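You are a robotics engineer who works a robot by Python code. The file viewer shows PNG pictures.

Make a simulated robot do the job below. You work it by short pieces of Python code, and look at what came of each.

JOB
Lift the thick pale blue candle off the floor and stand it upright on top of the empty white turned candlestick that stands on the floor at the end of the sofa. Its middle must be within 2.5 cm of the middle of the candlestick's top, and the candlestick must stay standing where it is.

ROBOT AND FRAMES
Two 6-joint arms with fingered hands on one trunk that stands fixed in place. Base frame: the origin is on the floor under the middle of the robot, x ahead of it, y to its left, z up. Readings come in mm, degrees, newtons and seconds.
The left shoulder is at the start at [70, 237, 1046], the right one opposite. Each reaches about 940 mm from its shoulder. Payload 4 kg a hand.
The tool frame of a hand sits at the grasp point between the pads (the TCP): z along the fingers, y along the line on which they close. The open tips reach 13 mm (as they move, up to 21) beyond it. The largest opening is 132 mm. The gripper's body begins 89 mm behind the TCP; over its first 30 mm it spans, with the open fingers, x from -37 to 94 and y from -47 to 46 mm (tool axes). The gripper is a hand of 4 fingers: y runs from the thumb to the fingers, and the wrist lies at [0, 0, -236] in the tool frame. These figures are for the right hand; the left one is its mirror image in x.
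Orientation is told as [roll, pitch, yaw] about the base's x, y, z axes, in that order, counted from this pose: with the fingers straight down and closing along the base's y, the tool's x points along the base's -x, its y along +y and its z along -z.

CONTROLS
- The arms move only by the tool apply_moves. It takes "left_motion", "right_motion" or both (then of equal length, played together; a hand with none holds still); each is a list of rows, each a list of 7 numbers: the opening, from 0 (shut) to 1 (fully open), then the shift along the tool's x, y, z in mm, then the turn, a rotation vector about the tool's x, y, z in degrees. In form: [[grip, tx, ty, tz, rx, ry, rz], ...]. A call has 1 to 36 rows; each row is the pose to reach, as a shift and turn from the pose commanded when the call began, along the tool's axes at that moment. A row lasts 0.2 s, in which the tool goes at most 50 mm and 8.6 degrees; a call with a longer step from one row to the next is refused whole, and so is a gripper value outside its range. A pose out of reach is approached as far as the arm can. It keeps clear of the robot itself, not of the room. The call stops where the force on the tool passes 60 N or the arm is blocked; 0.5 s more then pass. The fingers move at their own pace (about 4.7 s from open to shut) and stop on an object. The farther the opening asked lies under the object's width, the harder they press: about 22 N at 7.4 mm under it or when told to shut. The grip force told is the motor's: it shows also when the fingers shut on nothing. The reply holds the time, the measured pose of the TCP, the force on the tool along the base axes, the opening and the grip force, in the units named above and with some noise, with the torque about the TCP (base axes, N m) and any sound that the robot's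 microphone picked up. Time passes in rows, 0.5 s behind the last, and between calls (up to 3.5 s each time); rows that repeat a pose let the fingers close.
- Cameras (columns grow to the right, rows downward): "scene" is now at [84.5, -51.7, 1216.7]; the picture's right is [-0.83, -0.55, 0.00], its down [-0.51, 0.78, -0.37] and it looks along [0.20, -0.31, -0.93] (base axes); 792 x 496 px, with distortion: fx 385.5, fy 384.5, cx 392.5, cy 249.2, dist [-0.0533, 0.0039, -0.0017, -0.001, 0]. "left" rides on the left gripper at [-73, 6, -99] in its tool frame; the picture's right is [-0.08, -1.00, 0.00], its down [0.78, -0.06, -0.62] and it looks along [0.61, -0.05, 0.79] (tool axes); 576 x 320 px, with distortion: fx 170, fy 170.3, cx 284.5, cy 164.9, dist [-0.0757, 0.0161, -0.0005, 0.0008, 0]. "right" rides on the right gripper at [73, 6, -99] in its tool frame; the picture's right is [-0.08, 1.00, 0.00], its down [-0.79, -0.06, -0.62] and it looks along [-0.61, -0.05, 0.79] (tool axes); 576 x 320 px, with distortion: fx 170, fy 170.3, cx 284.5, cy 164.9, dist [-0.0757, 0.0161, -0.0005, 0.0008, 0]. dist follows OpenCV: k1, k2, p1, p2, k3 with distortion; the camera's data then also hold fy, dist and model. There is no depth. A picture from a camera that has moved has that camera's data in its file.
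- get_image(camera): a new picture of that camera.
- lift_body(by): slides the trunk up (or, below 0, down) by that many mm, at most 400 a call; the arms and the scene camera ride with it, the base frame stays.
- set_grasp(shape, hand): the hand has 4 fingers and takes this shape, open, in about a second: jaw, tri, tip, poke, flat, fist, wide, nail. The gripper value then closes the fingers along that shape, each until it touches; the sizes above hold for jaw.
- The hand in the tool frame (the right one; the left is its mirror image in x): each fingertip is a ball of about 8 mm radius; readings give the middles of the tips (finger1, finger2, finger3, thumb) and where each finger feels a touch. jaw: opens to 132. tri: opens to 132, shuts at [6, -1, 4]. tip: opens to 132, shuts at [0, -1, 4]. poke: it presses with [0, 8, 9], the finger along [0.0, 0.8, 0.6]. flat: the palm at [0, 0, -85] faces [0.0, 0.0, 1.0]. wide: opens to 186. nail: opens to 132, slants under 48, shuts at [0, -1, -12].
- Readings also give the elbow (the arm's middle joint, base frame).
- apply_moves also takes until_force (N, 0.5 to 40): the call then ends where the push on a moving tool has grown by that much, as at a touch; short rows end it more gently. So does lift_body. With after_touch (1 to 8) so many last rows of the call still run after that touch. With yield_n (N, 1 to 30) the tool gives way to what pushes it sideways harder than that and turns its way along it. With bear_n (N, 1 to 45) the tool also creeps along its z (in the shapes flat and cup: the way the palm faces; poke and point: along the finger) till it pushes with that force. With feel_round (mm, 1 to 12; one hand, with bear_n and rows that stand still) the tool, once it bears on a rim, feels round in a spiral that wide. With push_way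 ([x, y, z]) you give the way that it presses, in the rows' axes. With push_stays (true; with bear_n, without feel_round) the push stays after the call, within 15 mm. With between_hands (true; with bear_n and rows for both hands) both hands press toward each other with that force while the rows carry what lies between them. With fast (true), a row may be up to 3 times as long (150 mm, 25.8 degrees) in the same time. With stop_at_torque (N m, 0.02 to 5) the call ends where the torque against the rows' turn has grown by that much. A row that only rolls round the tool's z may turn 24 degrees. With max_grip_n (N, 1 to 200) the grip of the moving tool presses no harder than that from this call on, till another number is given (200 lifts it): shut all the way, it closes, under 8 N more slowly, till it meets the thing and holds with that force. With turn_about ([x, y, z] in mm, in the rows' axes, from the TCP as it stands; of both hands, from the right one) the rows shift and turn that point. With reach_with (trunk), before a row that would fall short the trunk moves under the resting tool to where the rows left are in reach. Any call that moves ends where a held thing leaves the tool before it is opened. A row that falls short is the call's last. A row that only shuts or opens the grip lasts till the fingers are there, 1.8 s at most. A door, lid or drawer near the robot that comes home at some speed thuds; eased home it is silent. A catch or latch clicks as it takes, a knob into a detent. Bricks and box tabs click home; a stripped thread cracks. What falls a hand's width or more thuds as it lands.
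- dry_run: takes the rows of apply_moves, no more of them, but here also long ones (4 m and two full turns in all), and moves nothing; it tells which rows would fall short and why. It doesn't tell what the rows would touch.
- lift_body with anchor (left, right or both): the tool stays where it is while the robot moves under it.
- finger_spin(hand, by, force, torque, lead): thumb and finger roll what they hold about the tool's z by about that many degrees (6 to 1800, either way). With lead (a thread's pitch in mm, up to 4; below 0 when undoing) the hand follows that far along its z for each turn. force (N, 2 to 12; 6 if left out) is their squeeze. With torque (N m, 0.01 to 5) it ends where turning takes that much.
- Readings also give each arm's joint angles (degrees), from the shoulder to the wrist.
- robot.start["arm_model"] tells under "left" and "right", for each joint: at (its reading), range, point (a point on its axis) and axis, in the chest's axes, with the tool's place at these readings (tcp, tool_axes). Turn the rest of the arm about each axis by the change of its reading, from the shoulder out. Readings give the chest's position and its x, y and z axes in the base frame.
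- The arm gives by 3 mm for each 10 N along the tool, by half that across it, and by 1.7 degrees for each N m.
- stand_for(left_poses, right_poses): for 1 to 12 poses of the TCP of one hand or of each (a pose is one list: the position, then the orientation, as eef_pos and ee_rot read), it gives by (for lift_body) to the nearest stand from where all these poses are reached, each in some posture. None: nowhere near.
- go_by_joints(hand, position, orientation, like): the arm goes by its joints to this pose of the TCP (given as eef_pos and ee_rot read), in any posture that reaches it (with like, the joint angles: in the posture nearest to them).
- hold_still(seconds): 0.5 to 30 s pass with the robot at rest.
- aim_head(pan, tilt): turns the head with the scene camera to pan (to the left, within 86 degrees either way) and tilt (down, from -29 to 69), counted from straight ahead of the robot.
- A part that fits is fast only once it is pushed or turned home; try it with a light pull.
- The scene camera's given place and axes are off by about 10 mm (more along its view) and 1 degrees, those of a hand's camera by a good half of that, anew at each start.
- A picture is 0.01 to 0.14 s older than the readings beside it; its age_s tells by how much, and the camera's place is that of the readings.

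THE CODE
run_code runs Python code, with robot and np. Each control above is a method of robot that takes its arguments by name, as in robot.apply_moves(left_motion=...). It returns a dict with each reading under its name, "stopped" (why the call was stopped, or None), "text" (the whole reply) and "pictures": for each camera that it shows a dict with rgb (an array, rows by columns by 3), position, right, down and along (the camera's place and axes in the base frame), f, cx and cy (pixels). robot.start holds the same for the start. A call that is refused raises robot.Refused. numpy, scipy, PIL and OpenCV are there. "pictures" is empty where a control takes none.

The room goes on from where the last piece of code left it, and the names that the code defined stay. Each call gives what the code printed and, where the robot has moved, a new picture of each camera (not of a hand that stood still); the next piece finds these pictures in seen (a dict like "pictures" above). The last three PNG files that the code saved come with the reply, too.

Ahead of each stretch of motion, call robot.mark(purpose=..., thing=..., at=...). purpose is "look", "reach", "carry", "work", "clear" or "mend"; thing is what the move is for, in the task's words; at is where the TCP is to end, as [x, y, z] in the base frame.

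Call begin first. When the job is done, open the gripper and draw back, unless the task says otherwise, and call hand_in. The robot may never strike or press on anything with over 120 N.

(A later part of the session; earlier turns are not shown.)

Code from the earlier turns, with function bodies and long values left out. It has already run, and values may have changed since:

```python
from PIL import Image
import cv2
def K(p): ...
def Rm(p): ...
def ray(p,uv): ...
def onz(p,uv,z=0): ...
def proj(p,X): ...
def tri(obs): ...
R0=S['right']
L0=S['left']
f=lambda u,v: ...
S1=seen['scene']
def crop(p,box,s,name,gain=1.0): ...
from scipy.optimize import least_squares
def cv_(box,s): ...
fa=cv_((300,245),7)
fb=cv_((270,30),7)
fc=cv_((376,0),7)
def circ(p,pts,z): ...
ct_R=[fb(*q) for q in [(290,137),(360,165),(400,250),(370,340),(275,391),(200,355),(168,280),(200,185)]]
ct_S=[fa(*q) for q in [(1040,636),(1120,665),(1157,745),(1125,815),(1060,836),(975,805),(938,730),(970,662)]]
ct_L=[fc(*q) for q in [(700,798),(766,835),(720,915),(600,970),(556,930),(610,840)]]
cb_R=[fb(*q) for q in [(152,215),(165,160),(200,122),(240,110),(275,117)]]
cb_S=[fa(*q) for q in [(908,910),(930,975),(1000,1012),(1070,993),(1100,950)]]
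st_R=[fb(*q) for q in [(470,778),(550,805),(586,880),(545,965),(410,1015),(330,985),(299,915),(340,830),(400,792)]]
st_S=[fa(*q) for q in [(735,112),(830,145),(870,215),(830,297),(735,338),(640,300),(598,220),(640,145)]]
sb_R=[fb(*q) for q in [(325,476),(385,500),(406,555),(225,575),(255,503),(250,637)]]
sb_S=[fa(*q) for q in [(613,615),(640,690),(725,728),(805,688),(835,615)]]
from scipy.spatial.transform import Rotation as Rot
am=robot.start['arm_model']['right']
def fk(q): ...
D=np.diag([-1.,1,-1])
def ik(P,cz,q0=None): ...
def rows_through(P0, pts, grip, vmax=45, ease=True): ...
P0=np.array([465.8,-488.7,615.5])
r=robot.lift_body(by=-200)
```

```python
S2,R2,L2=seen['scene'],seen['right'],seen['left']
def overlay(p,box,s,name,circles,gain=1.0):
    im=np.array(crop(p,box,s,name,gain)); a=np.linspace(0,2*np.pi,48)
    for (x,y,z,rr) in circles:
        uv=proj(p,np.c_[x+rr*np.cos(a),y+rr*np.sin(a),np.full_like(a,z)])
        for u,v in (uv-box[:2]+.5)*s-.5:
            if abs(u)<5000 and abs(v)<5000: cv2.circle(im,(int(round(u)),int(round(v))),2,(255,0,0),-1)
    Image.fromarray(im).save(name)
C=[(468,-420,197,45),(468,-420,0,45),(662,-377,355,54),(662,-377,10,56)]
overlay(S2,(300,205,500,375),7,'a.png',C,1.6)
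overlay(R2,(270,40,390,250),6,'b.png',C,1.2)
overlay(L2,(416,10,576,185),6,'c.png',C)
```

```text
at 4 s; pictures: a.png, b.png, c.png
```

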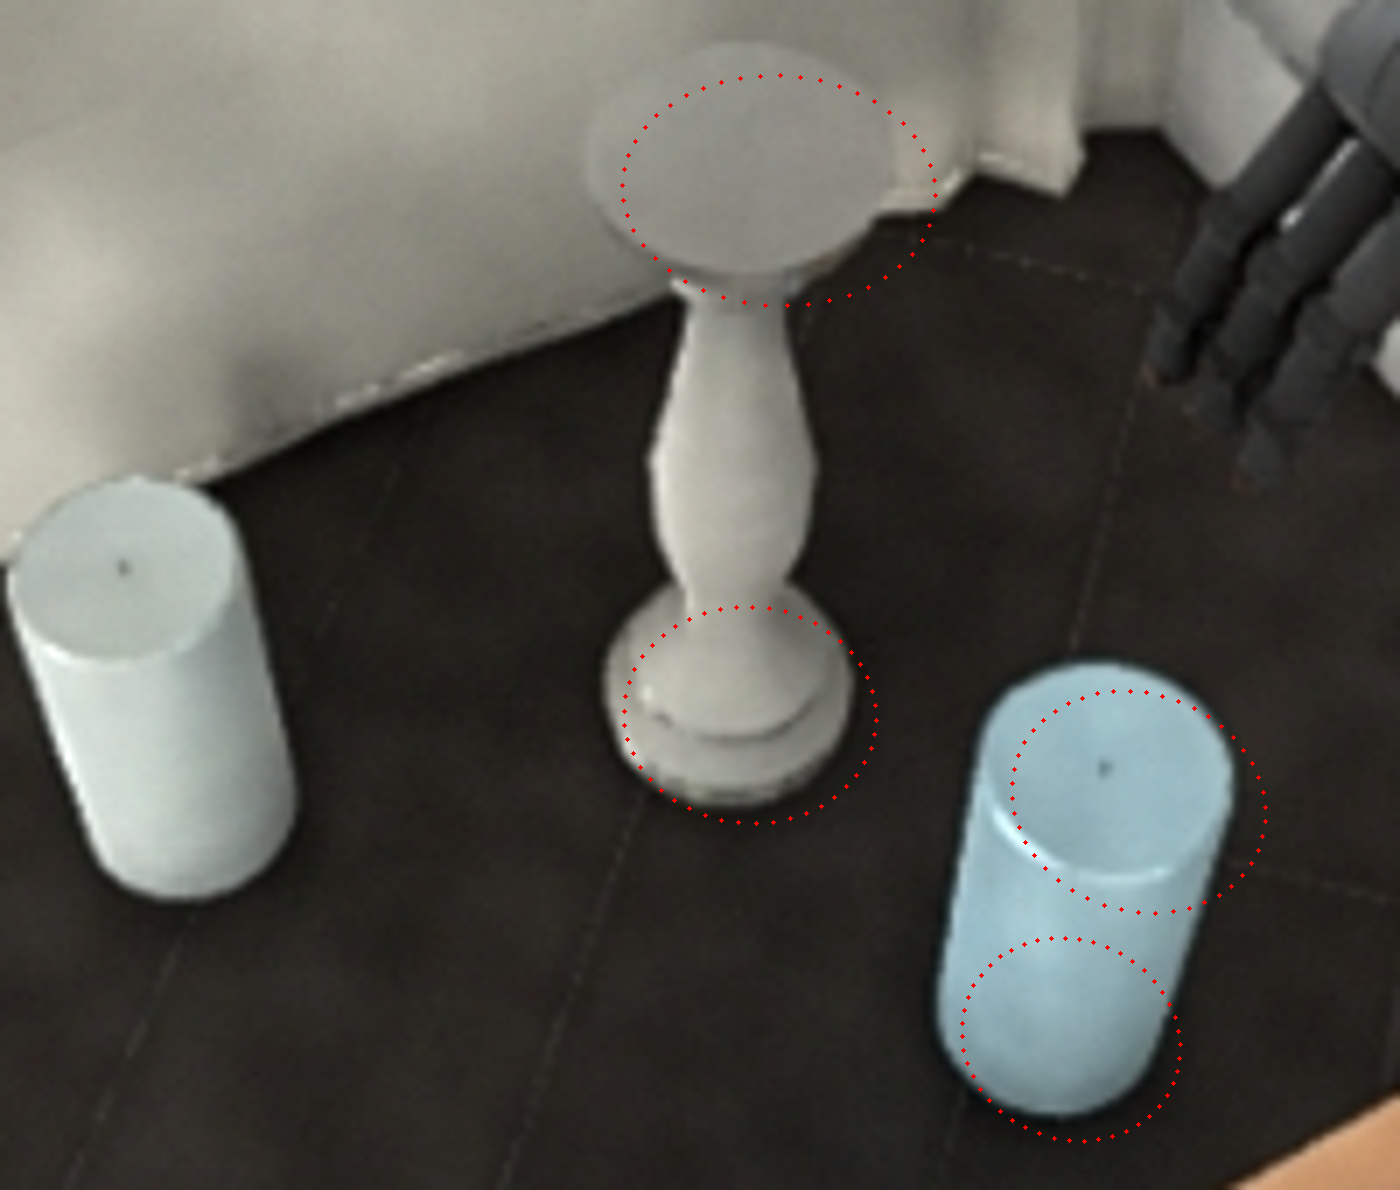

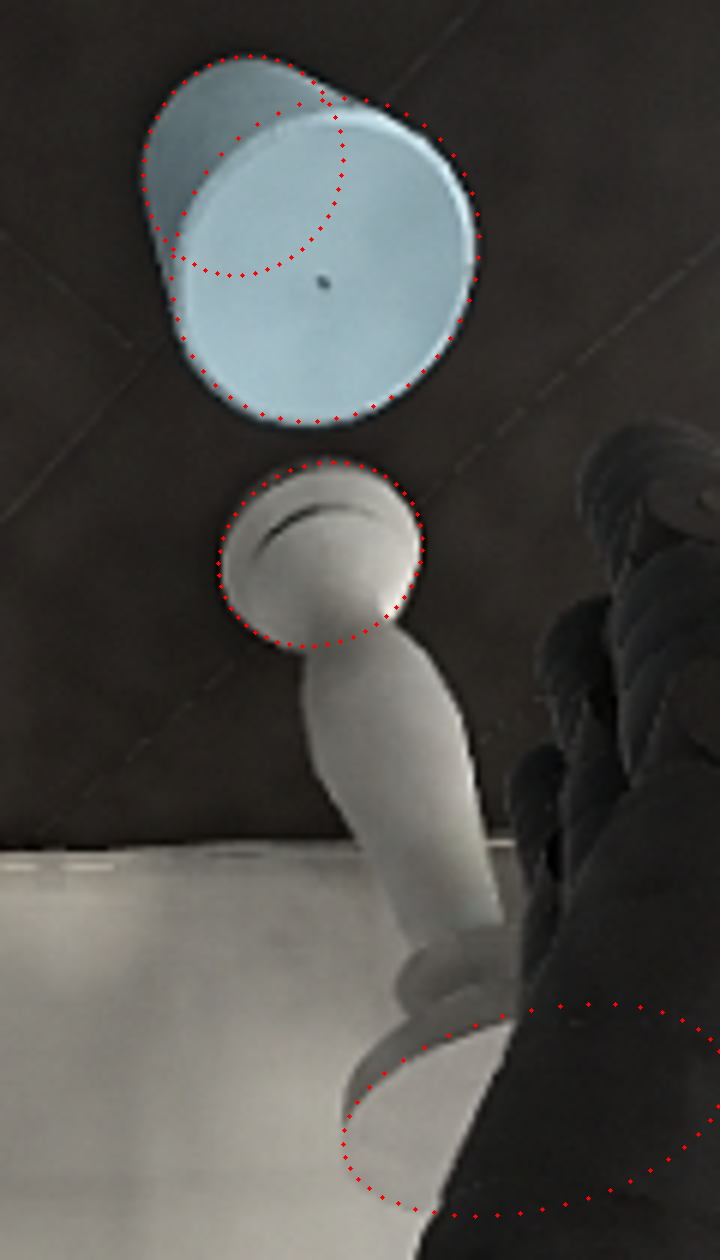

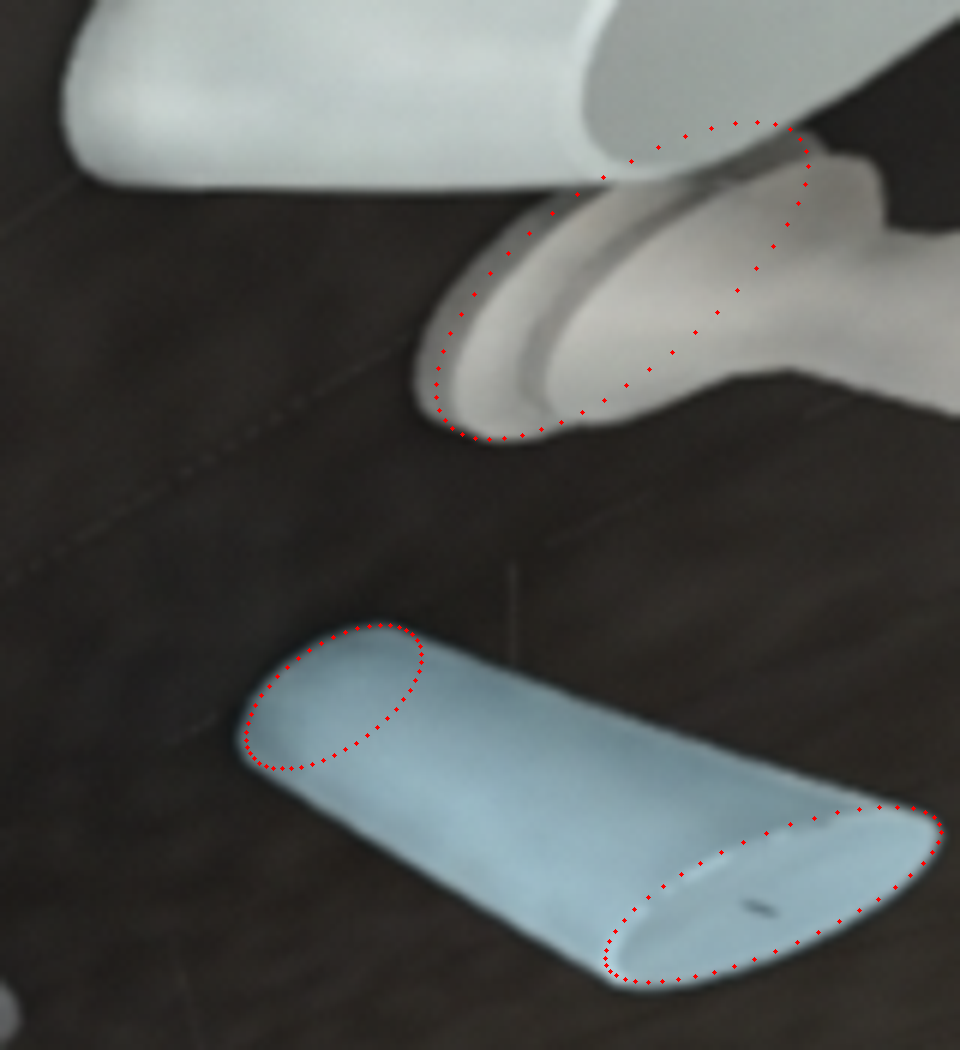

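```python
def toolR(rot): return Rot.from_euler('xyz',rot,degrees=True).as_matrix()@D
Pt=np.array(r['right_eef_pos']);Rt=toolR(r['right_ee_rot'])
def on_tool_x(p,uv,x):
    o=Rt.T@(p['position']-Pt);d=Rt.T@ray(p,uv);return (o+d*(x-o[0])/d[0]).round(1)
print(on_tool_x(R2,f(1180,372),33),on_tool_x(R2,f(1215,478),35),on_tool_x(R2,f(505,507),10),on_tool_x(R2,f(478,608),12))
tips=np.array(r['right_fingertips'])@Rt.T+Pt
def tipsov(p,box,s,name,tips,gain=2):
    im=np.array(crop(p,box,s,name,gain)); a=np.linspace(0,2*np.pi,24)
    for t in tips:
        d=t-p['position'];d/=np.linalg.norm(d);e1=np.cross(d,[1,0,0]);e1/=np.linalg.norm(e1);e2=np.cross(d,e1)
        uv=proj(p,t+8*(np.outer(np.cos(a),e1)+np.outer(np.sin(a),e2)))
        for u,v in (uv-box[:2]+.5)*s-.5: cv2.circle(im,(int(round(u)),int(round(v))),1,(255,0,0),-1)
    Image.fromarray(im).save(name)
tipsov(R2,(130,90,440,240),5,'b.png',tips)
tipsov(S2,(445,195,565,285),10,'a.png',tips,3)
print(robot.dry_run(right_motion=rows_through(Pt,[[469,-419,260],[469,-419,150]],1))['text'])
```

```text
[ 33.   59.2 -17.2] [ 35.   46.2 -50.2] [ 10.  -78.4 -13.8] [ 12.  -64.7 -44.9]
every row is in reach
right fingertips at the last pose, as now bent (base frame): [[445.0, -345.0, 145.0], [468.0, -345.0, 145.0], [491.0, -345.0, 145.0], [468.0, -494.0, 146.0]]
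at 4 s; pictures: scene, b.png, a.png
```

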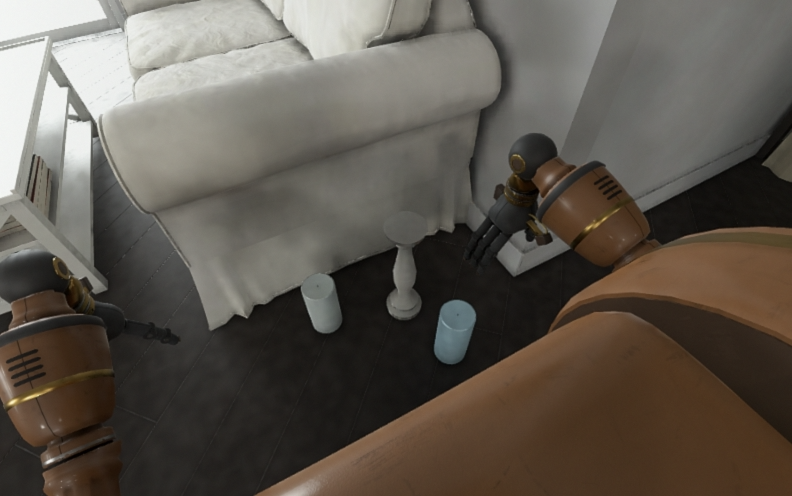

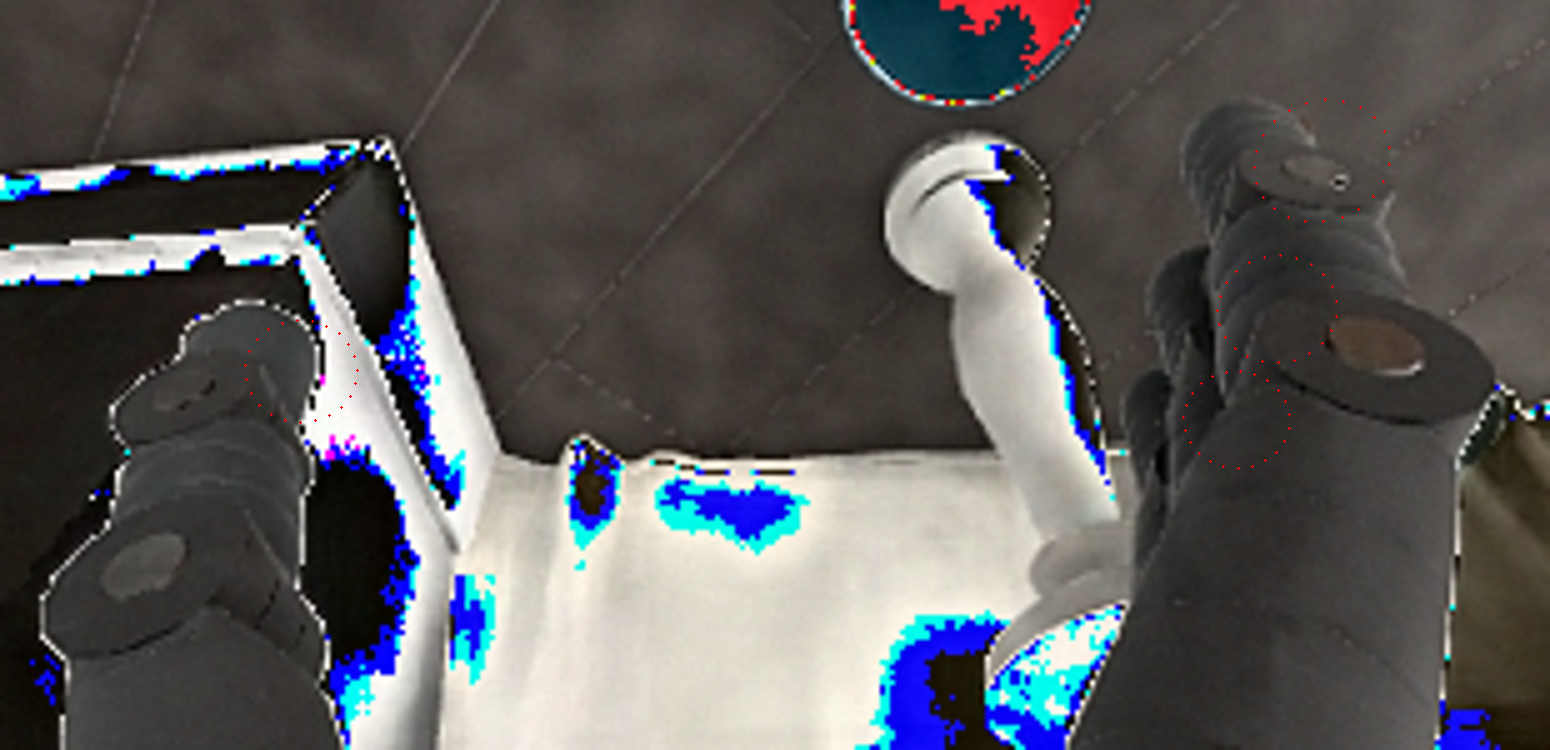

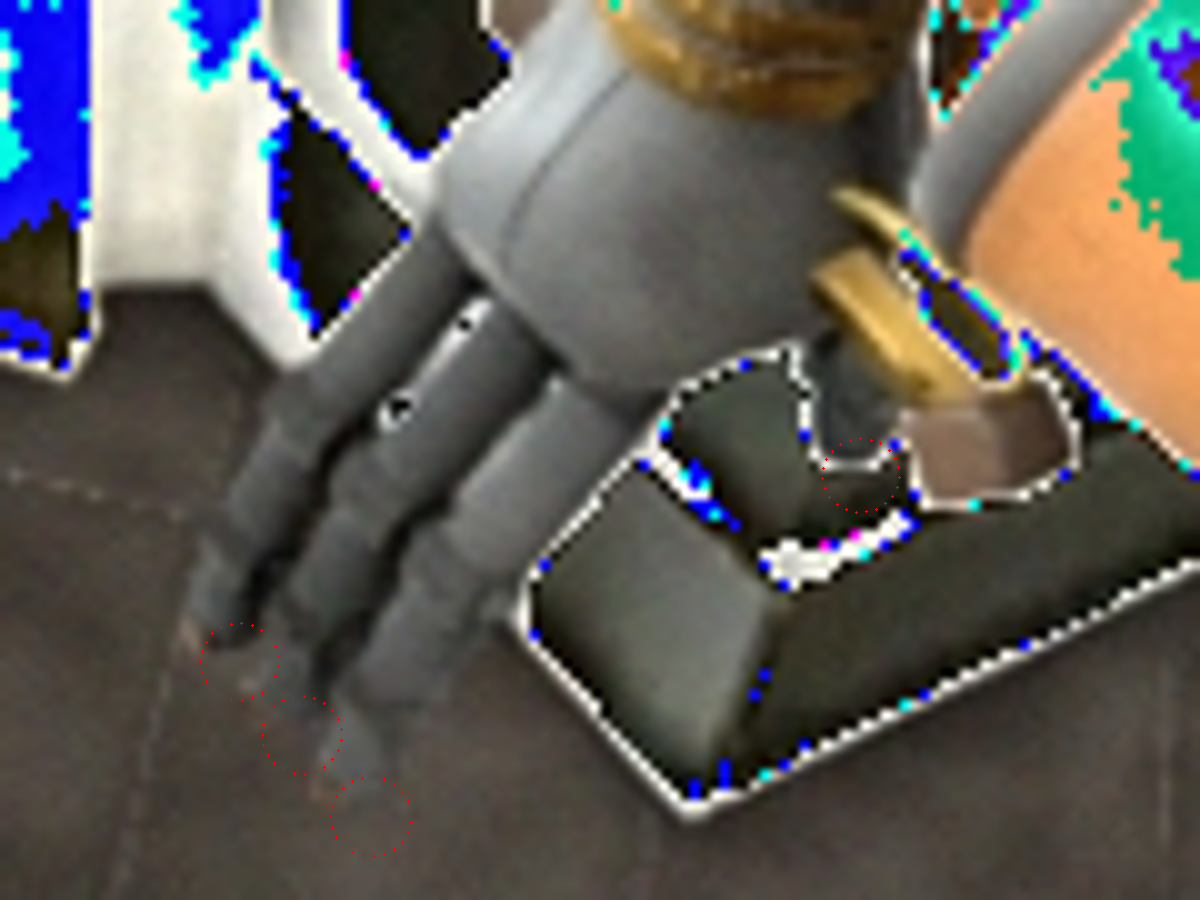

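```python
g1=cv_((130,90),5);g2=cv_((445,195),10);ga=cv_((300,205),7);gb=cv_((270,40),6);gc=cv_((416,10),6)
tipsL=np.array(robot.start['left_fingertips'])@toolR(robot.start['left_ee_rot']).T+robot.start['left_eef_pos']
known=[('R',R2,t,g1(*q)) for t,q in zip(tips,[(1248,160),(1204,302),(1176,418),(262,352)])]
known+=[('S',S2,t,g2(*q)) for t,q in zip(tips,[(355,760),(285,682),(222,612),(850,430)])]
known+=[('L',L0,t,f(*q)) for t,q in zip(tipsL,[(530,360),(558,455),(580,527),(1160,493)])]
pts={'w1':[('S',S1,fa(1047,733)),('R',R0,fb(283,272)),('L',L0,fc(660,887)),('S',S2,ga(1105,768)),('R',R2,gb(323,283)),('L',L2,gc(760,909))],
 'w2':[('S',S1,fa(197,545)),('L',L0,fc(461,128)),('S',S2,ga(123,568))]}
circs={'ct':[('R',R0,ct_R),('S',S1,ct_S),('L',L0,ct_L),('R',R2,[gb(*q) for q in [(340,109),(440,152),(476,245),(430,365),(305,427),(210,388),(176,295),(225,165)]]),('S',S2,[ga(*q) for q in [(1100,662),(1200,700),(1233,775),(1195,855),(1120,882),(1020,845),(980,765),(1015,690)]])],
'cb':[('R',R0,cb_R),('S',S1,cb_S),('R',R2,[gb(*q) for q in [(143,175),(170,100),(245,55),(290,68)]]),('S',S2,[ga(*q) for q in [(938,1010),(975,1085),(1060,1115),(1135,1080)]])],
'st':[('R',R0,st_R),('S',S1,st_S),('S',S2,[ga(*q) for q in [(745,42),(860,80),(898,160),(850,235),(745,274),(630,238),(586,160),(630,78)]]),('R',R2,[gb(*q) for q in [(510,1020),(420,1055),(360,1105),(343,1145),(375,1192),(430,1210)]])],
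'sb':[('R',R0,sb_R),('S',S1,sb_S),('R',R2,[gb(*q) for q in [(330,460),(422,540),(220,565),(260,487),(260,637)]])]}
ci={'R':0,'S':1,'L':2}
def corr(p,c,x):
    o=x[6*ci[c]:6*ci[c]+6];R=Rm(p);q=dict(p);q['position']=p['position']+R.T@o[:3]
    R2_=Rot.from_rotvec(np.radians(o[3:])).as_matrix()@R;q['right'],q['down'],q['along']=R2_;return q
def resid(x):
    out=[]
    for c,s in (('R',.6),('S',1),('L',.6)): o=x[6*ci[c]:6*ci[c]+6];out+=list(o/(np.array([7,7,10,.7,.7,.7])*s))
    for c,p,X,uv in known: out+=list((proj(corr(p,c,x),X)[0]-uv)/1.2)
    cx,cy,ch,cr,sx,sy,sh,sr,br,wz=x[18:28]
    for k,X in (('w1',[cx,cy,wz]),('w2',x[28:31])):
        for c,p,uv in pts[k]: out+=list((proj(corr(p,c,x),X)[0]-uv)/.4)
    for k,(a,b,z,rr) in dict(ct=(cx,cy,ch,cr),cb=(cx,cy,1,cr),st=(sx,sy,sh,sr),sb=(sx,sy,8,br)).items():
        for c,p,uvs in circs[k]:
            q=corr(p,c,x)
            for uv in uvs: out.append((np.linalg.norm(onz(q,uv,z)[:2]-[a,b])-rr)/2)
    return np.array(out)
x0=np.r_[np.zeros(18),468,-420,197,45,662,-377,355,54,56,200,731,-139,192]
sol=least_squares(resid,x0,diff_step=None,x_scale=1.0);X=sol.x
sd=np.sqrt(np.diag(np.linalg.inv(sol.jac.T@sol.jac)))
np.set_printoptions(suppress=True)
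print(X[:18].reshape(3,6).round(2));print(X[18:].round(1),sd[18:].round(1));print(sol.cost,sol.fun[18:60].round(1))
```

```text
[[ 8.39  0.48 -3.06  0.39 -0.12  0.2 ]
 [10.24  9.25 -2.91  0.05  0.51 -0.24]
 [-0.04 -1.95  1.73  0.12  0.06  0.37]]
[ 471.9 -410.9  197.8   45.4  666.  -367.   357.2   54.2   56.   198.8
  729.2 -135.   185.2] [1.  0.8 1.8 0.3 1.4 1.1 1.  0.4 0.6 1.6 1.7 2.  2.6]
27.61686626362961 [-0.3 -0.3  0.9  0.2 -0.1 -1.1 -0.2  1.5 -0.1  0.3  0.   0.1  0.1 -0.1
 -0.2 -0.5  0.1  0.9 -0.2 -0.7 -0.1 -1.3  0.1  1.1  0.4  0.3  0.   0.3
 -0.7  0.4  1.  -0.1  0.9 -0.8  0.5 -0.8 -0.2  0.1 -0.  -0.   0.2 -0.2]
at 4 s; pictures: none, as the robot has not moved
```

```python
def crop(p,box,s,name,gain=1.0):
    im=Image.fromarray(np.clip(p['rgb'].astype(float)*gain,0,255).astype(np.uint8)).crop(box); im=im.resize((im.width*s,im.height*s),Image.BICUBIC); im.save(name); return im
def show(r): print('\n'.join(l for l in r['text'].split('\n') if not l.startswith('left')))
robot.mark(purpose="reach",thing="thick pale blue candle",at=[472,-410,173])
rows=rows_through(Pt,[[472.3,-410,265],[472.3,-410,173]],1)
r=robot.apply_moves(right_motion=rows);show(r)
```

```text
time_s: 6.8
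right_eef_pos: [472.0, -408.7, 173.1]
right_ee_rot: [0.1, 0.1, 0.0]
right_force: [-0.6, 0.3, -0.1]
right_wrist_torque: [0.02, -0.01, 0.0]
right_opening: 131.5
right_grip_force: 0.1
right_shape: jaw
right_fingertips: [[23.0, 74.1, 5.4], [-0.5, 74.4, 5.1], [-22.7, 74.2, 5.6], [-0.1, -75.2, 4.2]]
right_joint angles: [8.5, 19.4, 0.0, 67.1, 19.7, -77.0, -97.6]
right_elbow: [150.5, -355.9, 516.8]
right joints allow a turn about the tool's z of: [270.0, -70.0]
trunk travel left (down, up): [-328.0, 612.0]
chest position: [-0.9, -0.5, 845.7]
chest axes: [[1.0, 0.001, -0.0003], [-0.001, 1.0, 0.0001], [0.0004, -0.0001, 1.0]]
head pan, tilt: [-28.1, 50.1]
at 7 s; pictures: scene, right
```

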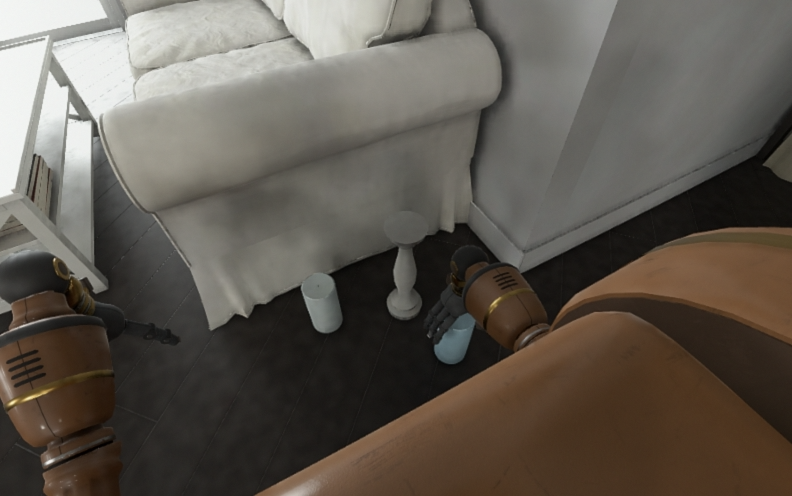

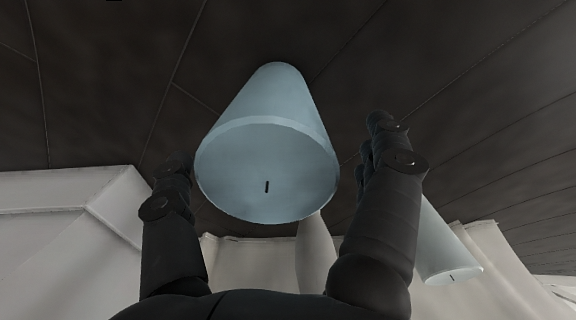

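```python
R3=seen['right'];r3=r
C=[(X[18],X[19],X[20],X[21]),(X[18],X[19],0,X[21]),(X[18],X[19],X[20],0.1),(X[22],X[23],X[24],X[25])]
overlay(corr(R3,'R',X),(140,45,420,245),5,'b.png',C,1.3)
```

```text
at 7 s; pictures: b.png
```

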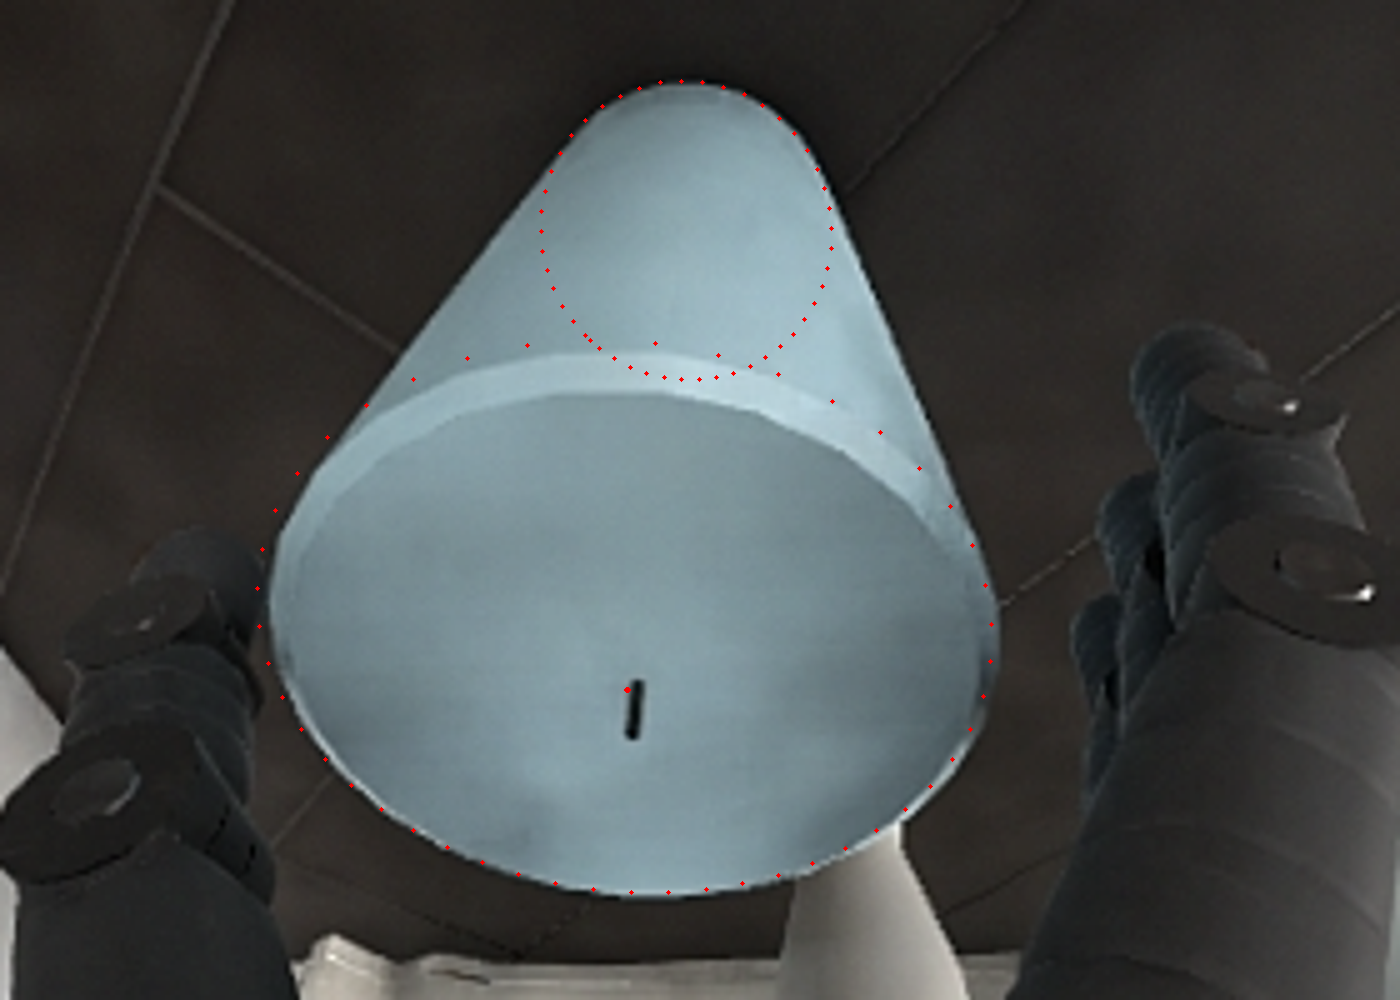

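```python
robot.mark(purpose="reach",thing="thick pale blue candle",at=[472,-409,173])
r=robot.apply_moves(right_motion=[[0,0,0,0,0,0,0]]);show(r)
```

```text
time_s: 10.4
right_eef_pos: [471.7, -409.1, 172.7]
right_ee_rot: [0.3, 0.1, 0.0]
right_force: [1.3, -1.2, -0.2]
right_mean force: [-0.07, -0.47, 0.03]
right_wrist_torque: [0.18, 0.01, 0.03]
right_opening: 77.3
right_grip_force: 21.5
right_shape: jaw
right_fingertips: [[22.7, 44.0, 5.1], [0.1, 48.8, 5.4], [-23.3, 43.2, 5.5], [-0.1, -51.9, 3.8]]
right_touch: [[20.3, 38.8, 5.6], [1.6, 43.9, 5.3], [-20.6, 38.7, 5.5], [-0.6, -46.0, 2.0]]
right_joint angles: [8.4, 19.5, 0.0, 67.2, 20.1, -77.0, -97.7]
right_elbow: [148.7, -357.0, 516.5]
right joints allow a turn about the tool's z of: [270.0, -70.0]
trunk travel left (down, up): [-328.0, 612.0]
chest position: [0.7, -0.1, 845.4]
chest axes: [[1.0, 0.0001, -0.0006], [-0.0001, 1.0, 0.0004], [0.0006, -0.0004, 1.0]]
head pan, tilt: [-28.1, 50.1]
at 10 s; pictures: scene, right
```

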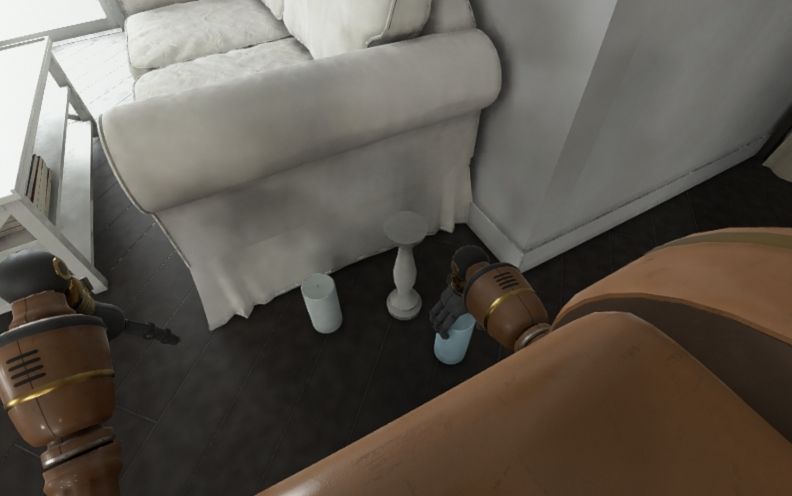

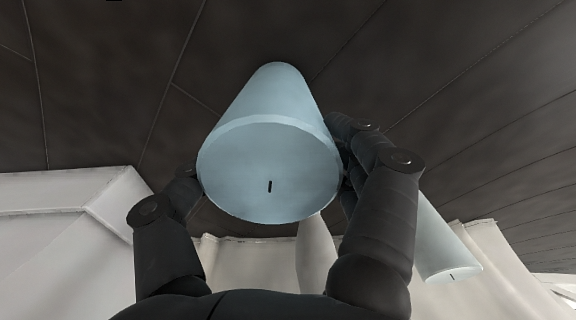

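```python
R4=seen['right'];r4=r
robot.mark(purpose="carry",thing="thick pale blue candle",at=[666,-366,530])
r=robot.apply_moves(right_motion=[[0,0,0,-z,0,0,0] for z in (4,12,24,36)]);show(r)
```

```text
time_s: 11.8
right_eef_pos: [471.7, -411.0, 210.0]
right_ee_rot: [0.0, 0.3, 0.1]
right_force: [-0.7, -1.4, -11.8]
right_wrist_torque: [-0.01, -0.01, 0.0]
right_opening: 77.2
right_grip_force: 21.9
right_shape: jaw
right_fingertips: [[22.7, 44.0, 5.1], [0.1, 48.8, 5.4], [-23.3, 43.2, 5.5], [-0.1, -51.9, 3.8]]
right_touch: [[21.0, 39.7, 4.0], [1.3, 44.6, 5.3], [-20.2, 38.9, 4.8], [-1.6, -45.3, 2.6]]
right_joint angles: [6.5, 21.5, 0.0, 75.5, 21.5, -83.1, -95.3]
right_elbow: [137.9, -367.2, 517.3]
right joints allow a turn about the tool's z of: [260.0, -70.0]
trunk travel left (down, up): [-328.0, 612.0]
chest position: [1.2, -0.5, 845.4]
chest axes: [[1.0, 0.0001, -0.0013], [-0.0001, 1.0, 0.0009], [0.0013, -0.0009, 1.0]]
head pan, tilt: [-28.1, 50.1]
at 12 s; pictures: scene, right
```

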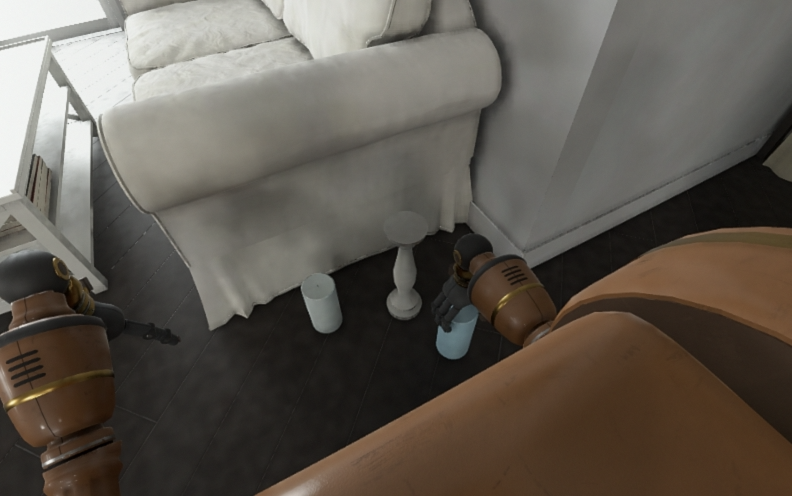

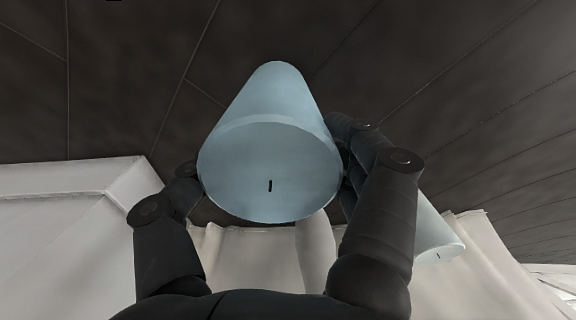

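```python
R5=seen['right'];r5=r
r=robot.lift_body(by=200);show(r)
```

```text
time_s: 14.8
right_eef_pos: [472.4, -410.8, 408.5]
right_ee_rot: [0.0, 0.3, 0.1]
right_force: [-0.3, -0.4, -12.0]
right_wrist_torque: [0.04, -0.01, 0.02]
right_opening: 77.2
right_grip_force: 22.0
right_shape: jaw
right_fingertips: [[22.7, 44.0, 5.1], [0.1, 48.8, 5.4], [-23.3, 43.2, 5.5], [-0.1, -51.9, 3.8]]
right_touch: [[20.9, 38.7, 4.4], [1.9, 44.0, 4.4], [-20.1, 38.8, 4.9], [-1.1, -46.3, 2.9]]
right_joint angles: [6.4, 21.4, 0.0, 75.6, 21.5, -83.1, -95.2]
right_elbow: [140.8, -367.0, 717.3]
trunk travel left (down, up): [-528.0, 412.0]
chest position: [1.2, -1.0, 1044.6]
chest axes: [[1.0, 0.0001, -0.0013], [-0.0001, 1.0, 0.001], [0.0013, -0.001, 1.0]]
head pan, tilt: [-28.1, 50.1]
at 15 s; pictures: scene, right, left
```

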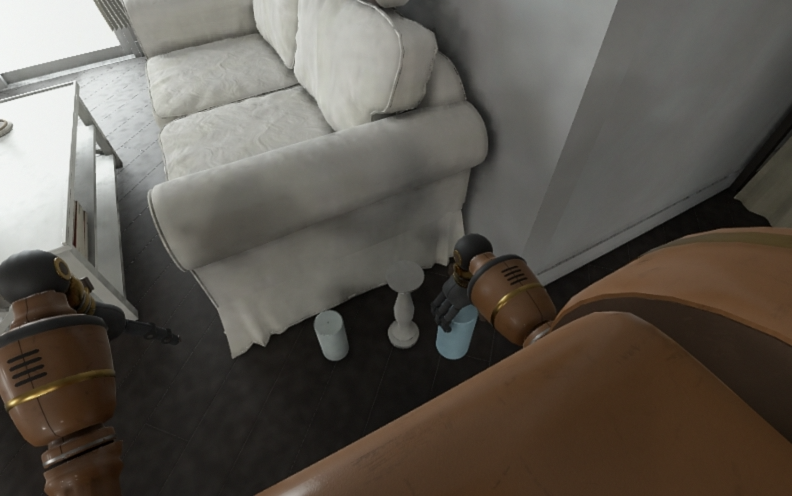

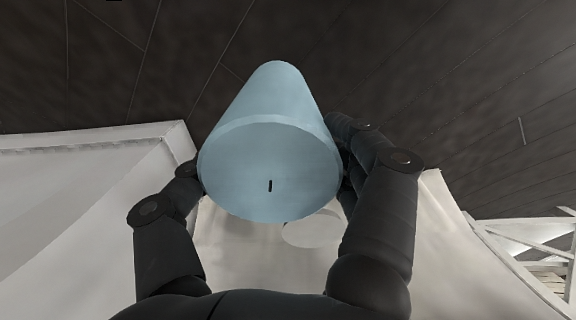

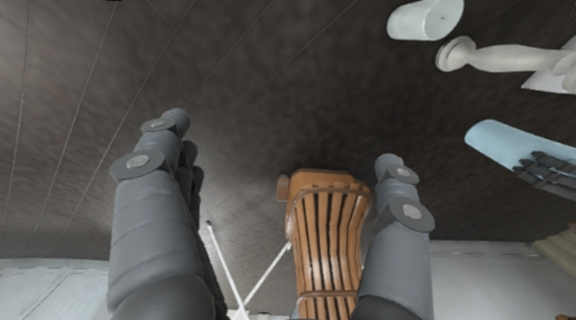

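```python
R6=seen['right'];S6=seen['scene'];r6=r
Pt=np.array(r['right_eef_pos'])
C=[(Pt[0],Pt[1]-1,Pt[2]+25,45),(Pt[0],Pt[1]-1,Pt[2]-173,45),(X[22],X[23],X[24],X[25])]
overlay(corr(R6,'R',X),(160,45,400,265),5,'b.png',C,1.3)
overlay(corr(S6,'S',X),(360,235,510,375),7,'a.png',C,1.6)
rows=rows_through(Pt,[[486,-408,500],[535,-396,556],[600,-381,563],[666,-366,550]],0,vmax=36)
for w in rows:
    q=Pt+D@np.array(w[1:4]);print(q.round(),round(np.hypot(*(q[:2]-X[22:24]))-100),round(q[2]-173-357))
print(robot.dry_run(right_motion=rows)['text'])
```

```text
[ 473. -411.  420.] 98 -110
[ 474. -410.  440.] 97 -90
[ 478. -410.  465.] 93 -65
[ 484. -408.  494.] 86 -36
[ 497. -405.  524.] 73 -6
[ 520. -400.  548.] 50 18
[ 551. -392.  559.] 17 29
[ 583. -385.  562.] -15 32
[ 612. -378.  562.] -45 32
[ 637. -373.  559.] -70 29
[ 655. -368.  554.] -89 24
[ 666. -366.  550.] -99 20
every row is in reach
right fingertips at the last pose, as now bent (base frame): [[642.0, -321.0, 546.0], [665.0, -316.0, 546.0], [688.0, -322.0, 546.0], [665.0, -417.0, 548.0]]
at 15 s; pictures: scene, b.png, a.png
```

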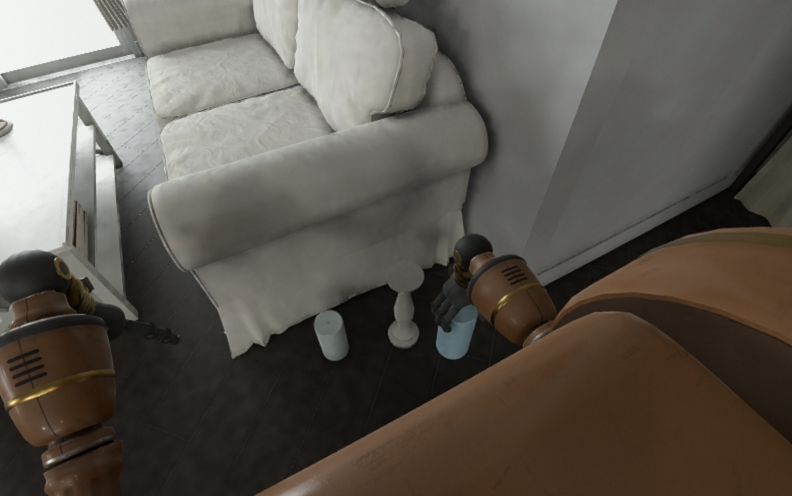

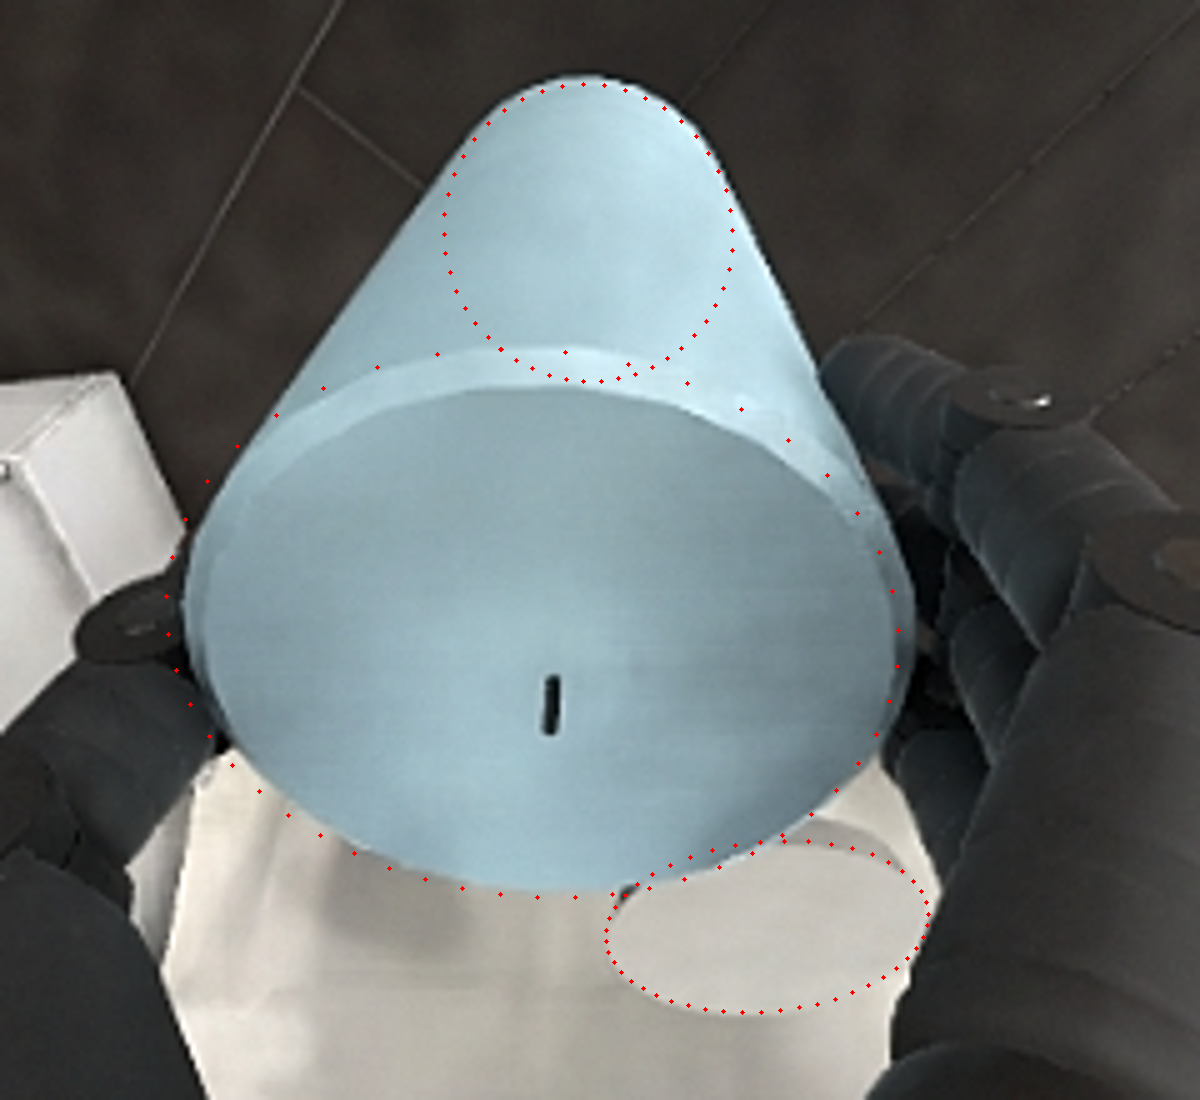

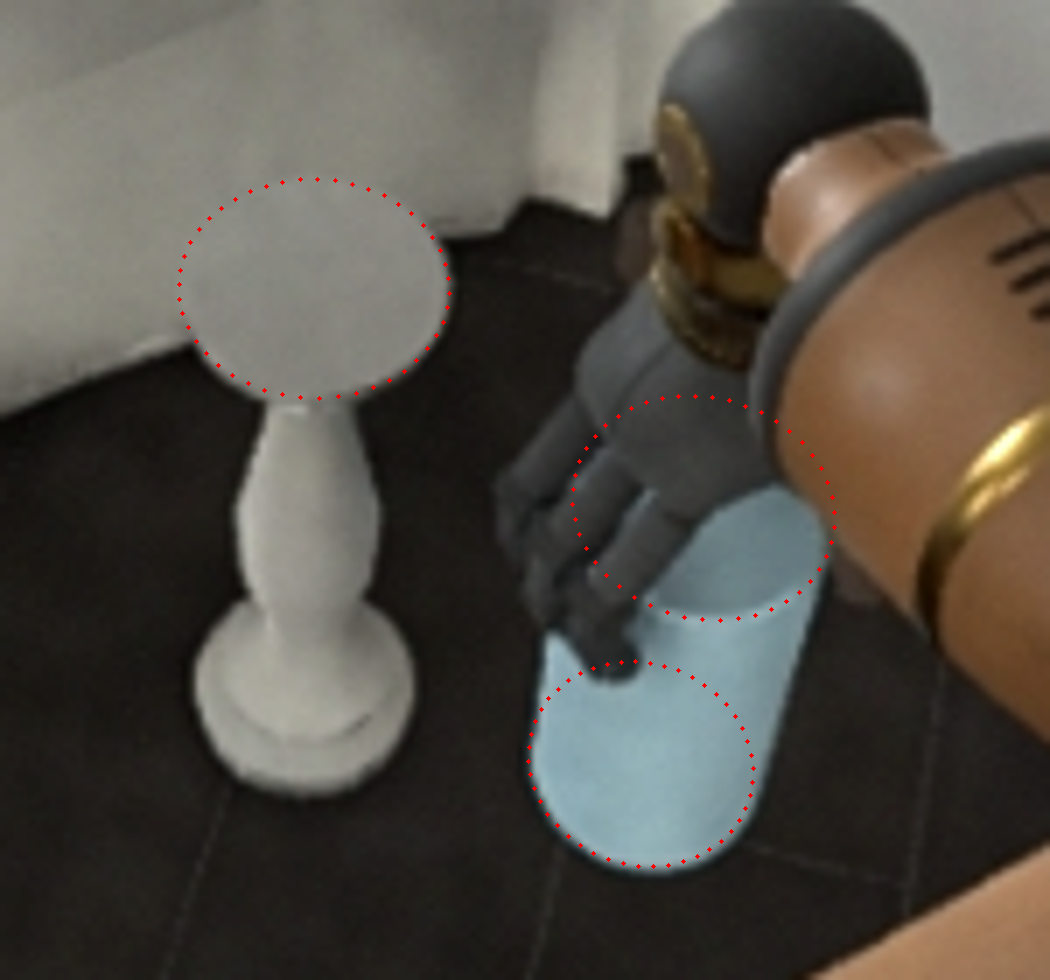

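```python
robot.mark(purpose="carry",thing="thick pale blue candle",at=[667,-366,530])
rows=rows_through(Pt,[[486,-408,500],[535,-396,556],[600,-381,563],[667.5,-366.3,547]],0,vmax=32)
r=robot.apply_moves(right_motion=rows);show(r)
```

```text
time_s: 18.5
right_eef_pos: [667.6, -365.8, 548.4]
right_ee_rot: [0.0, 0.3, 0.1]
right_force: [-1.0, -0.2, -12.2]
right_wrist_torque: [0.01, 0.03, 0.02]
right_opening: 77.2
right_grip_force: 22.2
right_shape: jaw
right_fingertips: [[22.7, 44.0, 5.1], [0.1, 48.8, 5.4], [-23.5, 42.9, 5.9], [-0.1, -51.9, 3.8]]
right_touch: [[19.7, 39.1, 4.8], [1.4, 44.1, 5.0], [-19.9, 39.3, 4.4], [-1.6, -46.2, 2.7]]
right_joint angles: [42.1, 12.3, 0.0, 49.0, 9.1, -91.8, -98.0]
right_elbow: [325.0, -309.4, 806.7]
right joints allow a turn about the tool's z of: [270.0, -70.0]
trunk travel left (down, up): [-528.0, 412.0]
chest position: [1.5, -0.8, 1044.7]
chest axes: [[1.0, 0.0001, -0.0016], [-0.0001, 1.0, 0.0008], [0.0016, -0.0008, 1.0]]
head pan, tilt: [-28.1, 50.1]
at 19 s; pictures: scene, right
```

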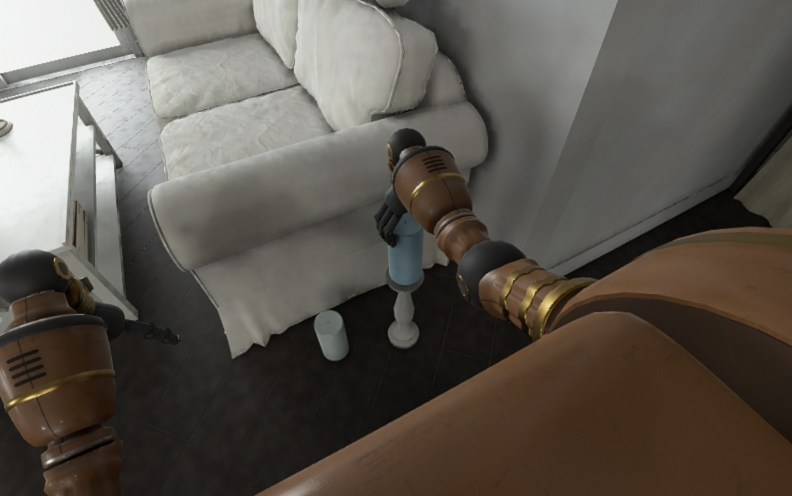

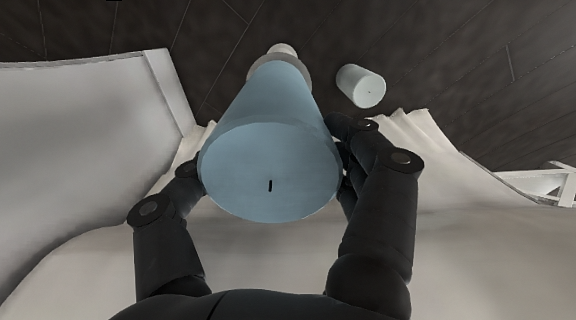

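```python
R7=seen['right'];S7=seen['scene'];r7=r
Pt=np.array(r['right_eef_pos'])
C=[(X[22],X[23],Pt[2]-173,45),(X[22],X[23],X[24],X[25])]
overlay(corr(R7,'R',X),(225,30,335,125),10,'b.png',C,1.3)
overlay(corr(S7,'S',X),(360,205,460,355),8,'a.png',C,1.8)
```

```text
at 19 s; pictures: b.png, a.png
```

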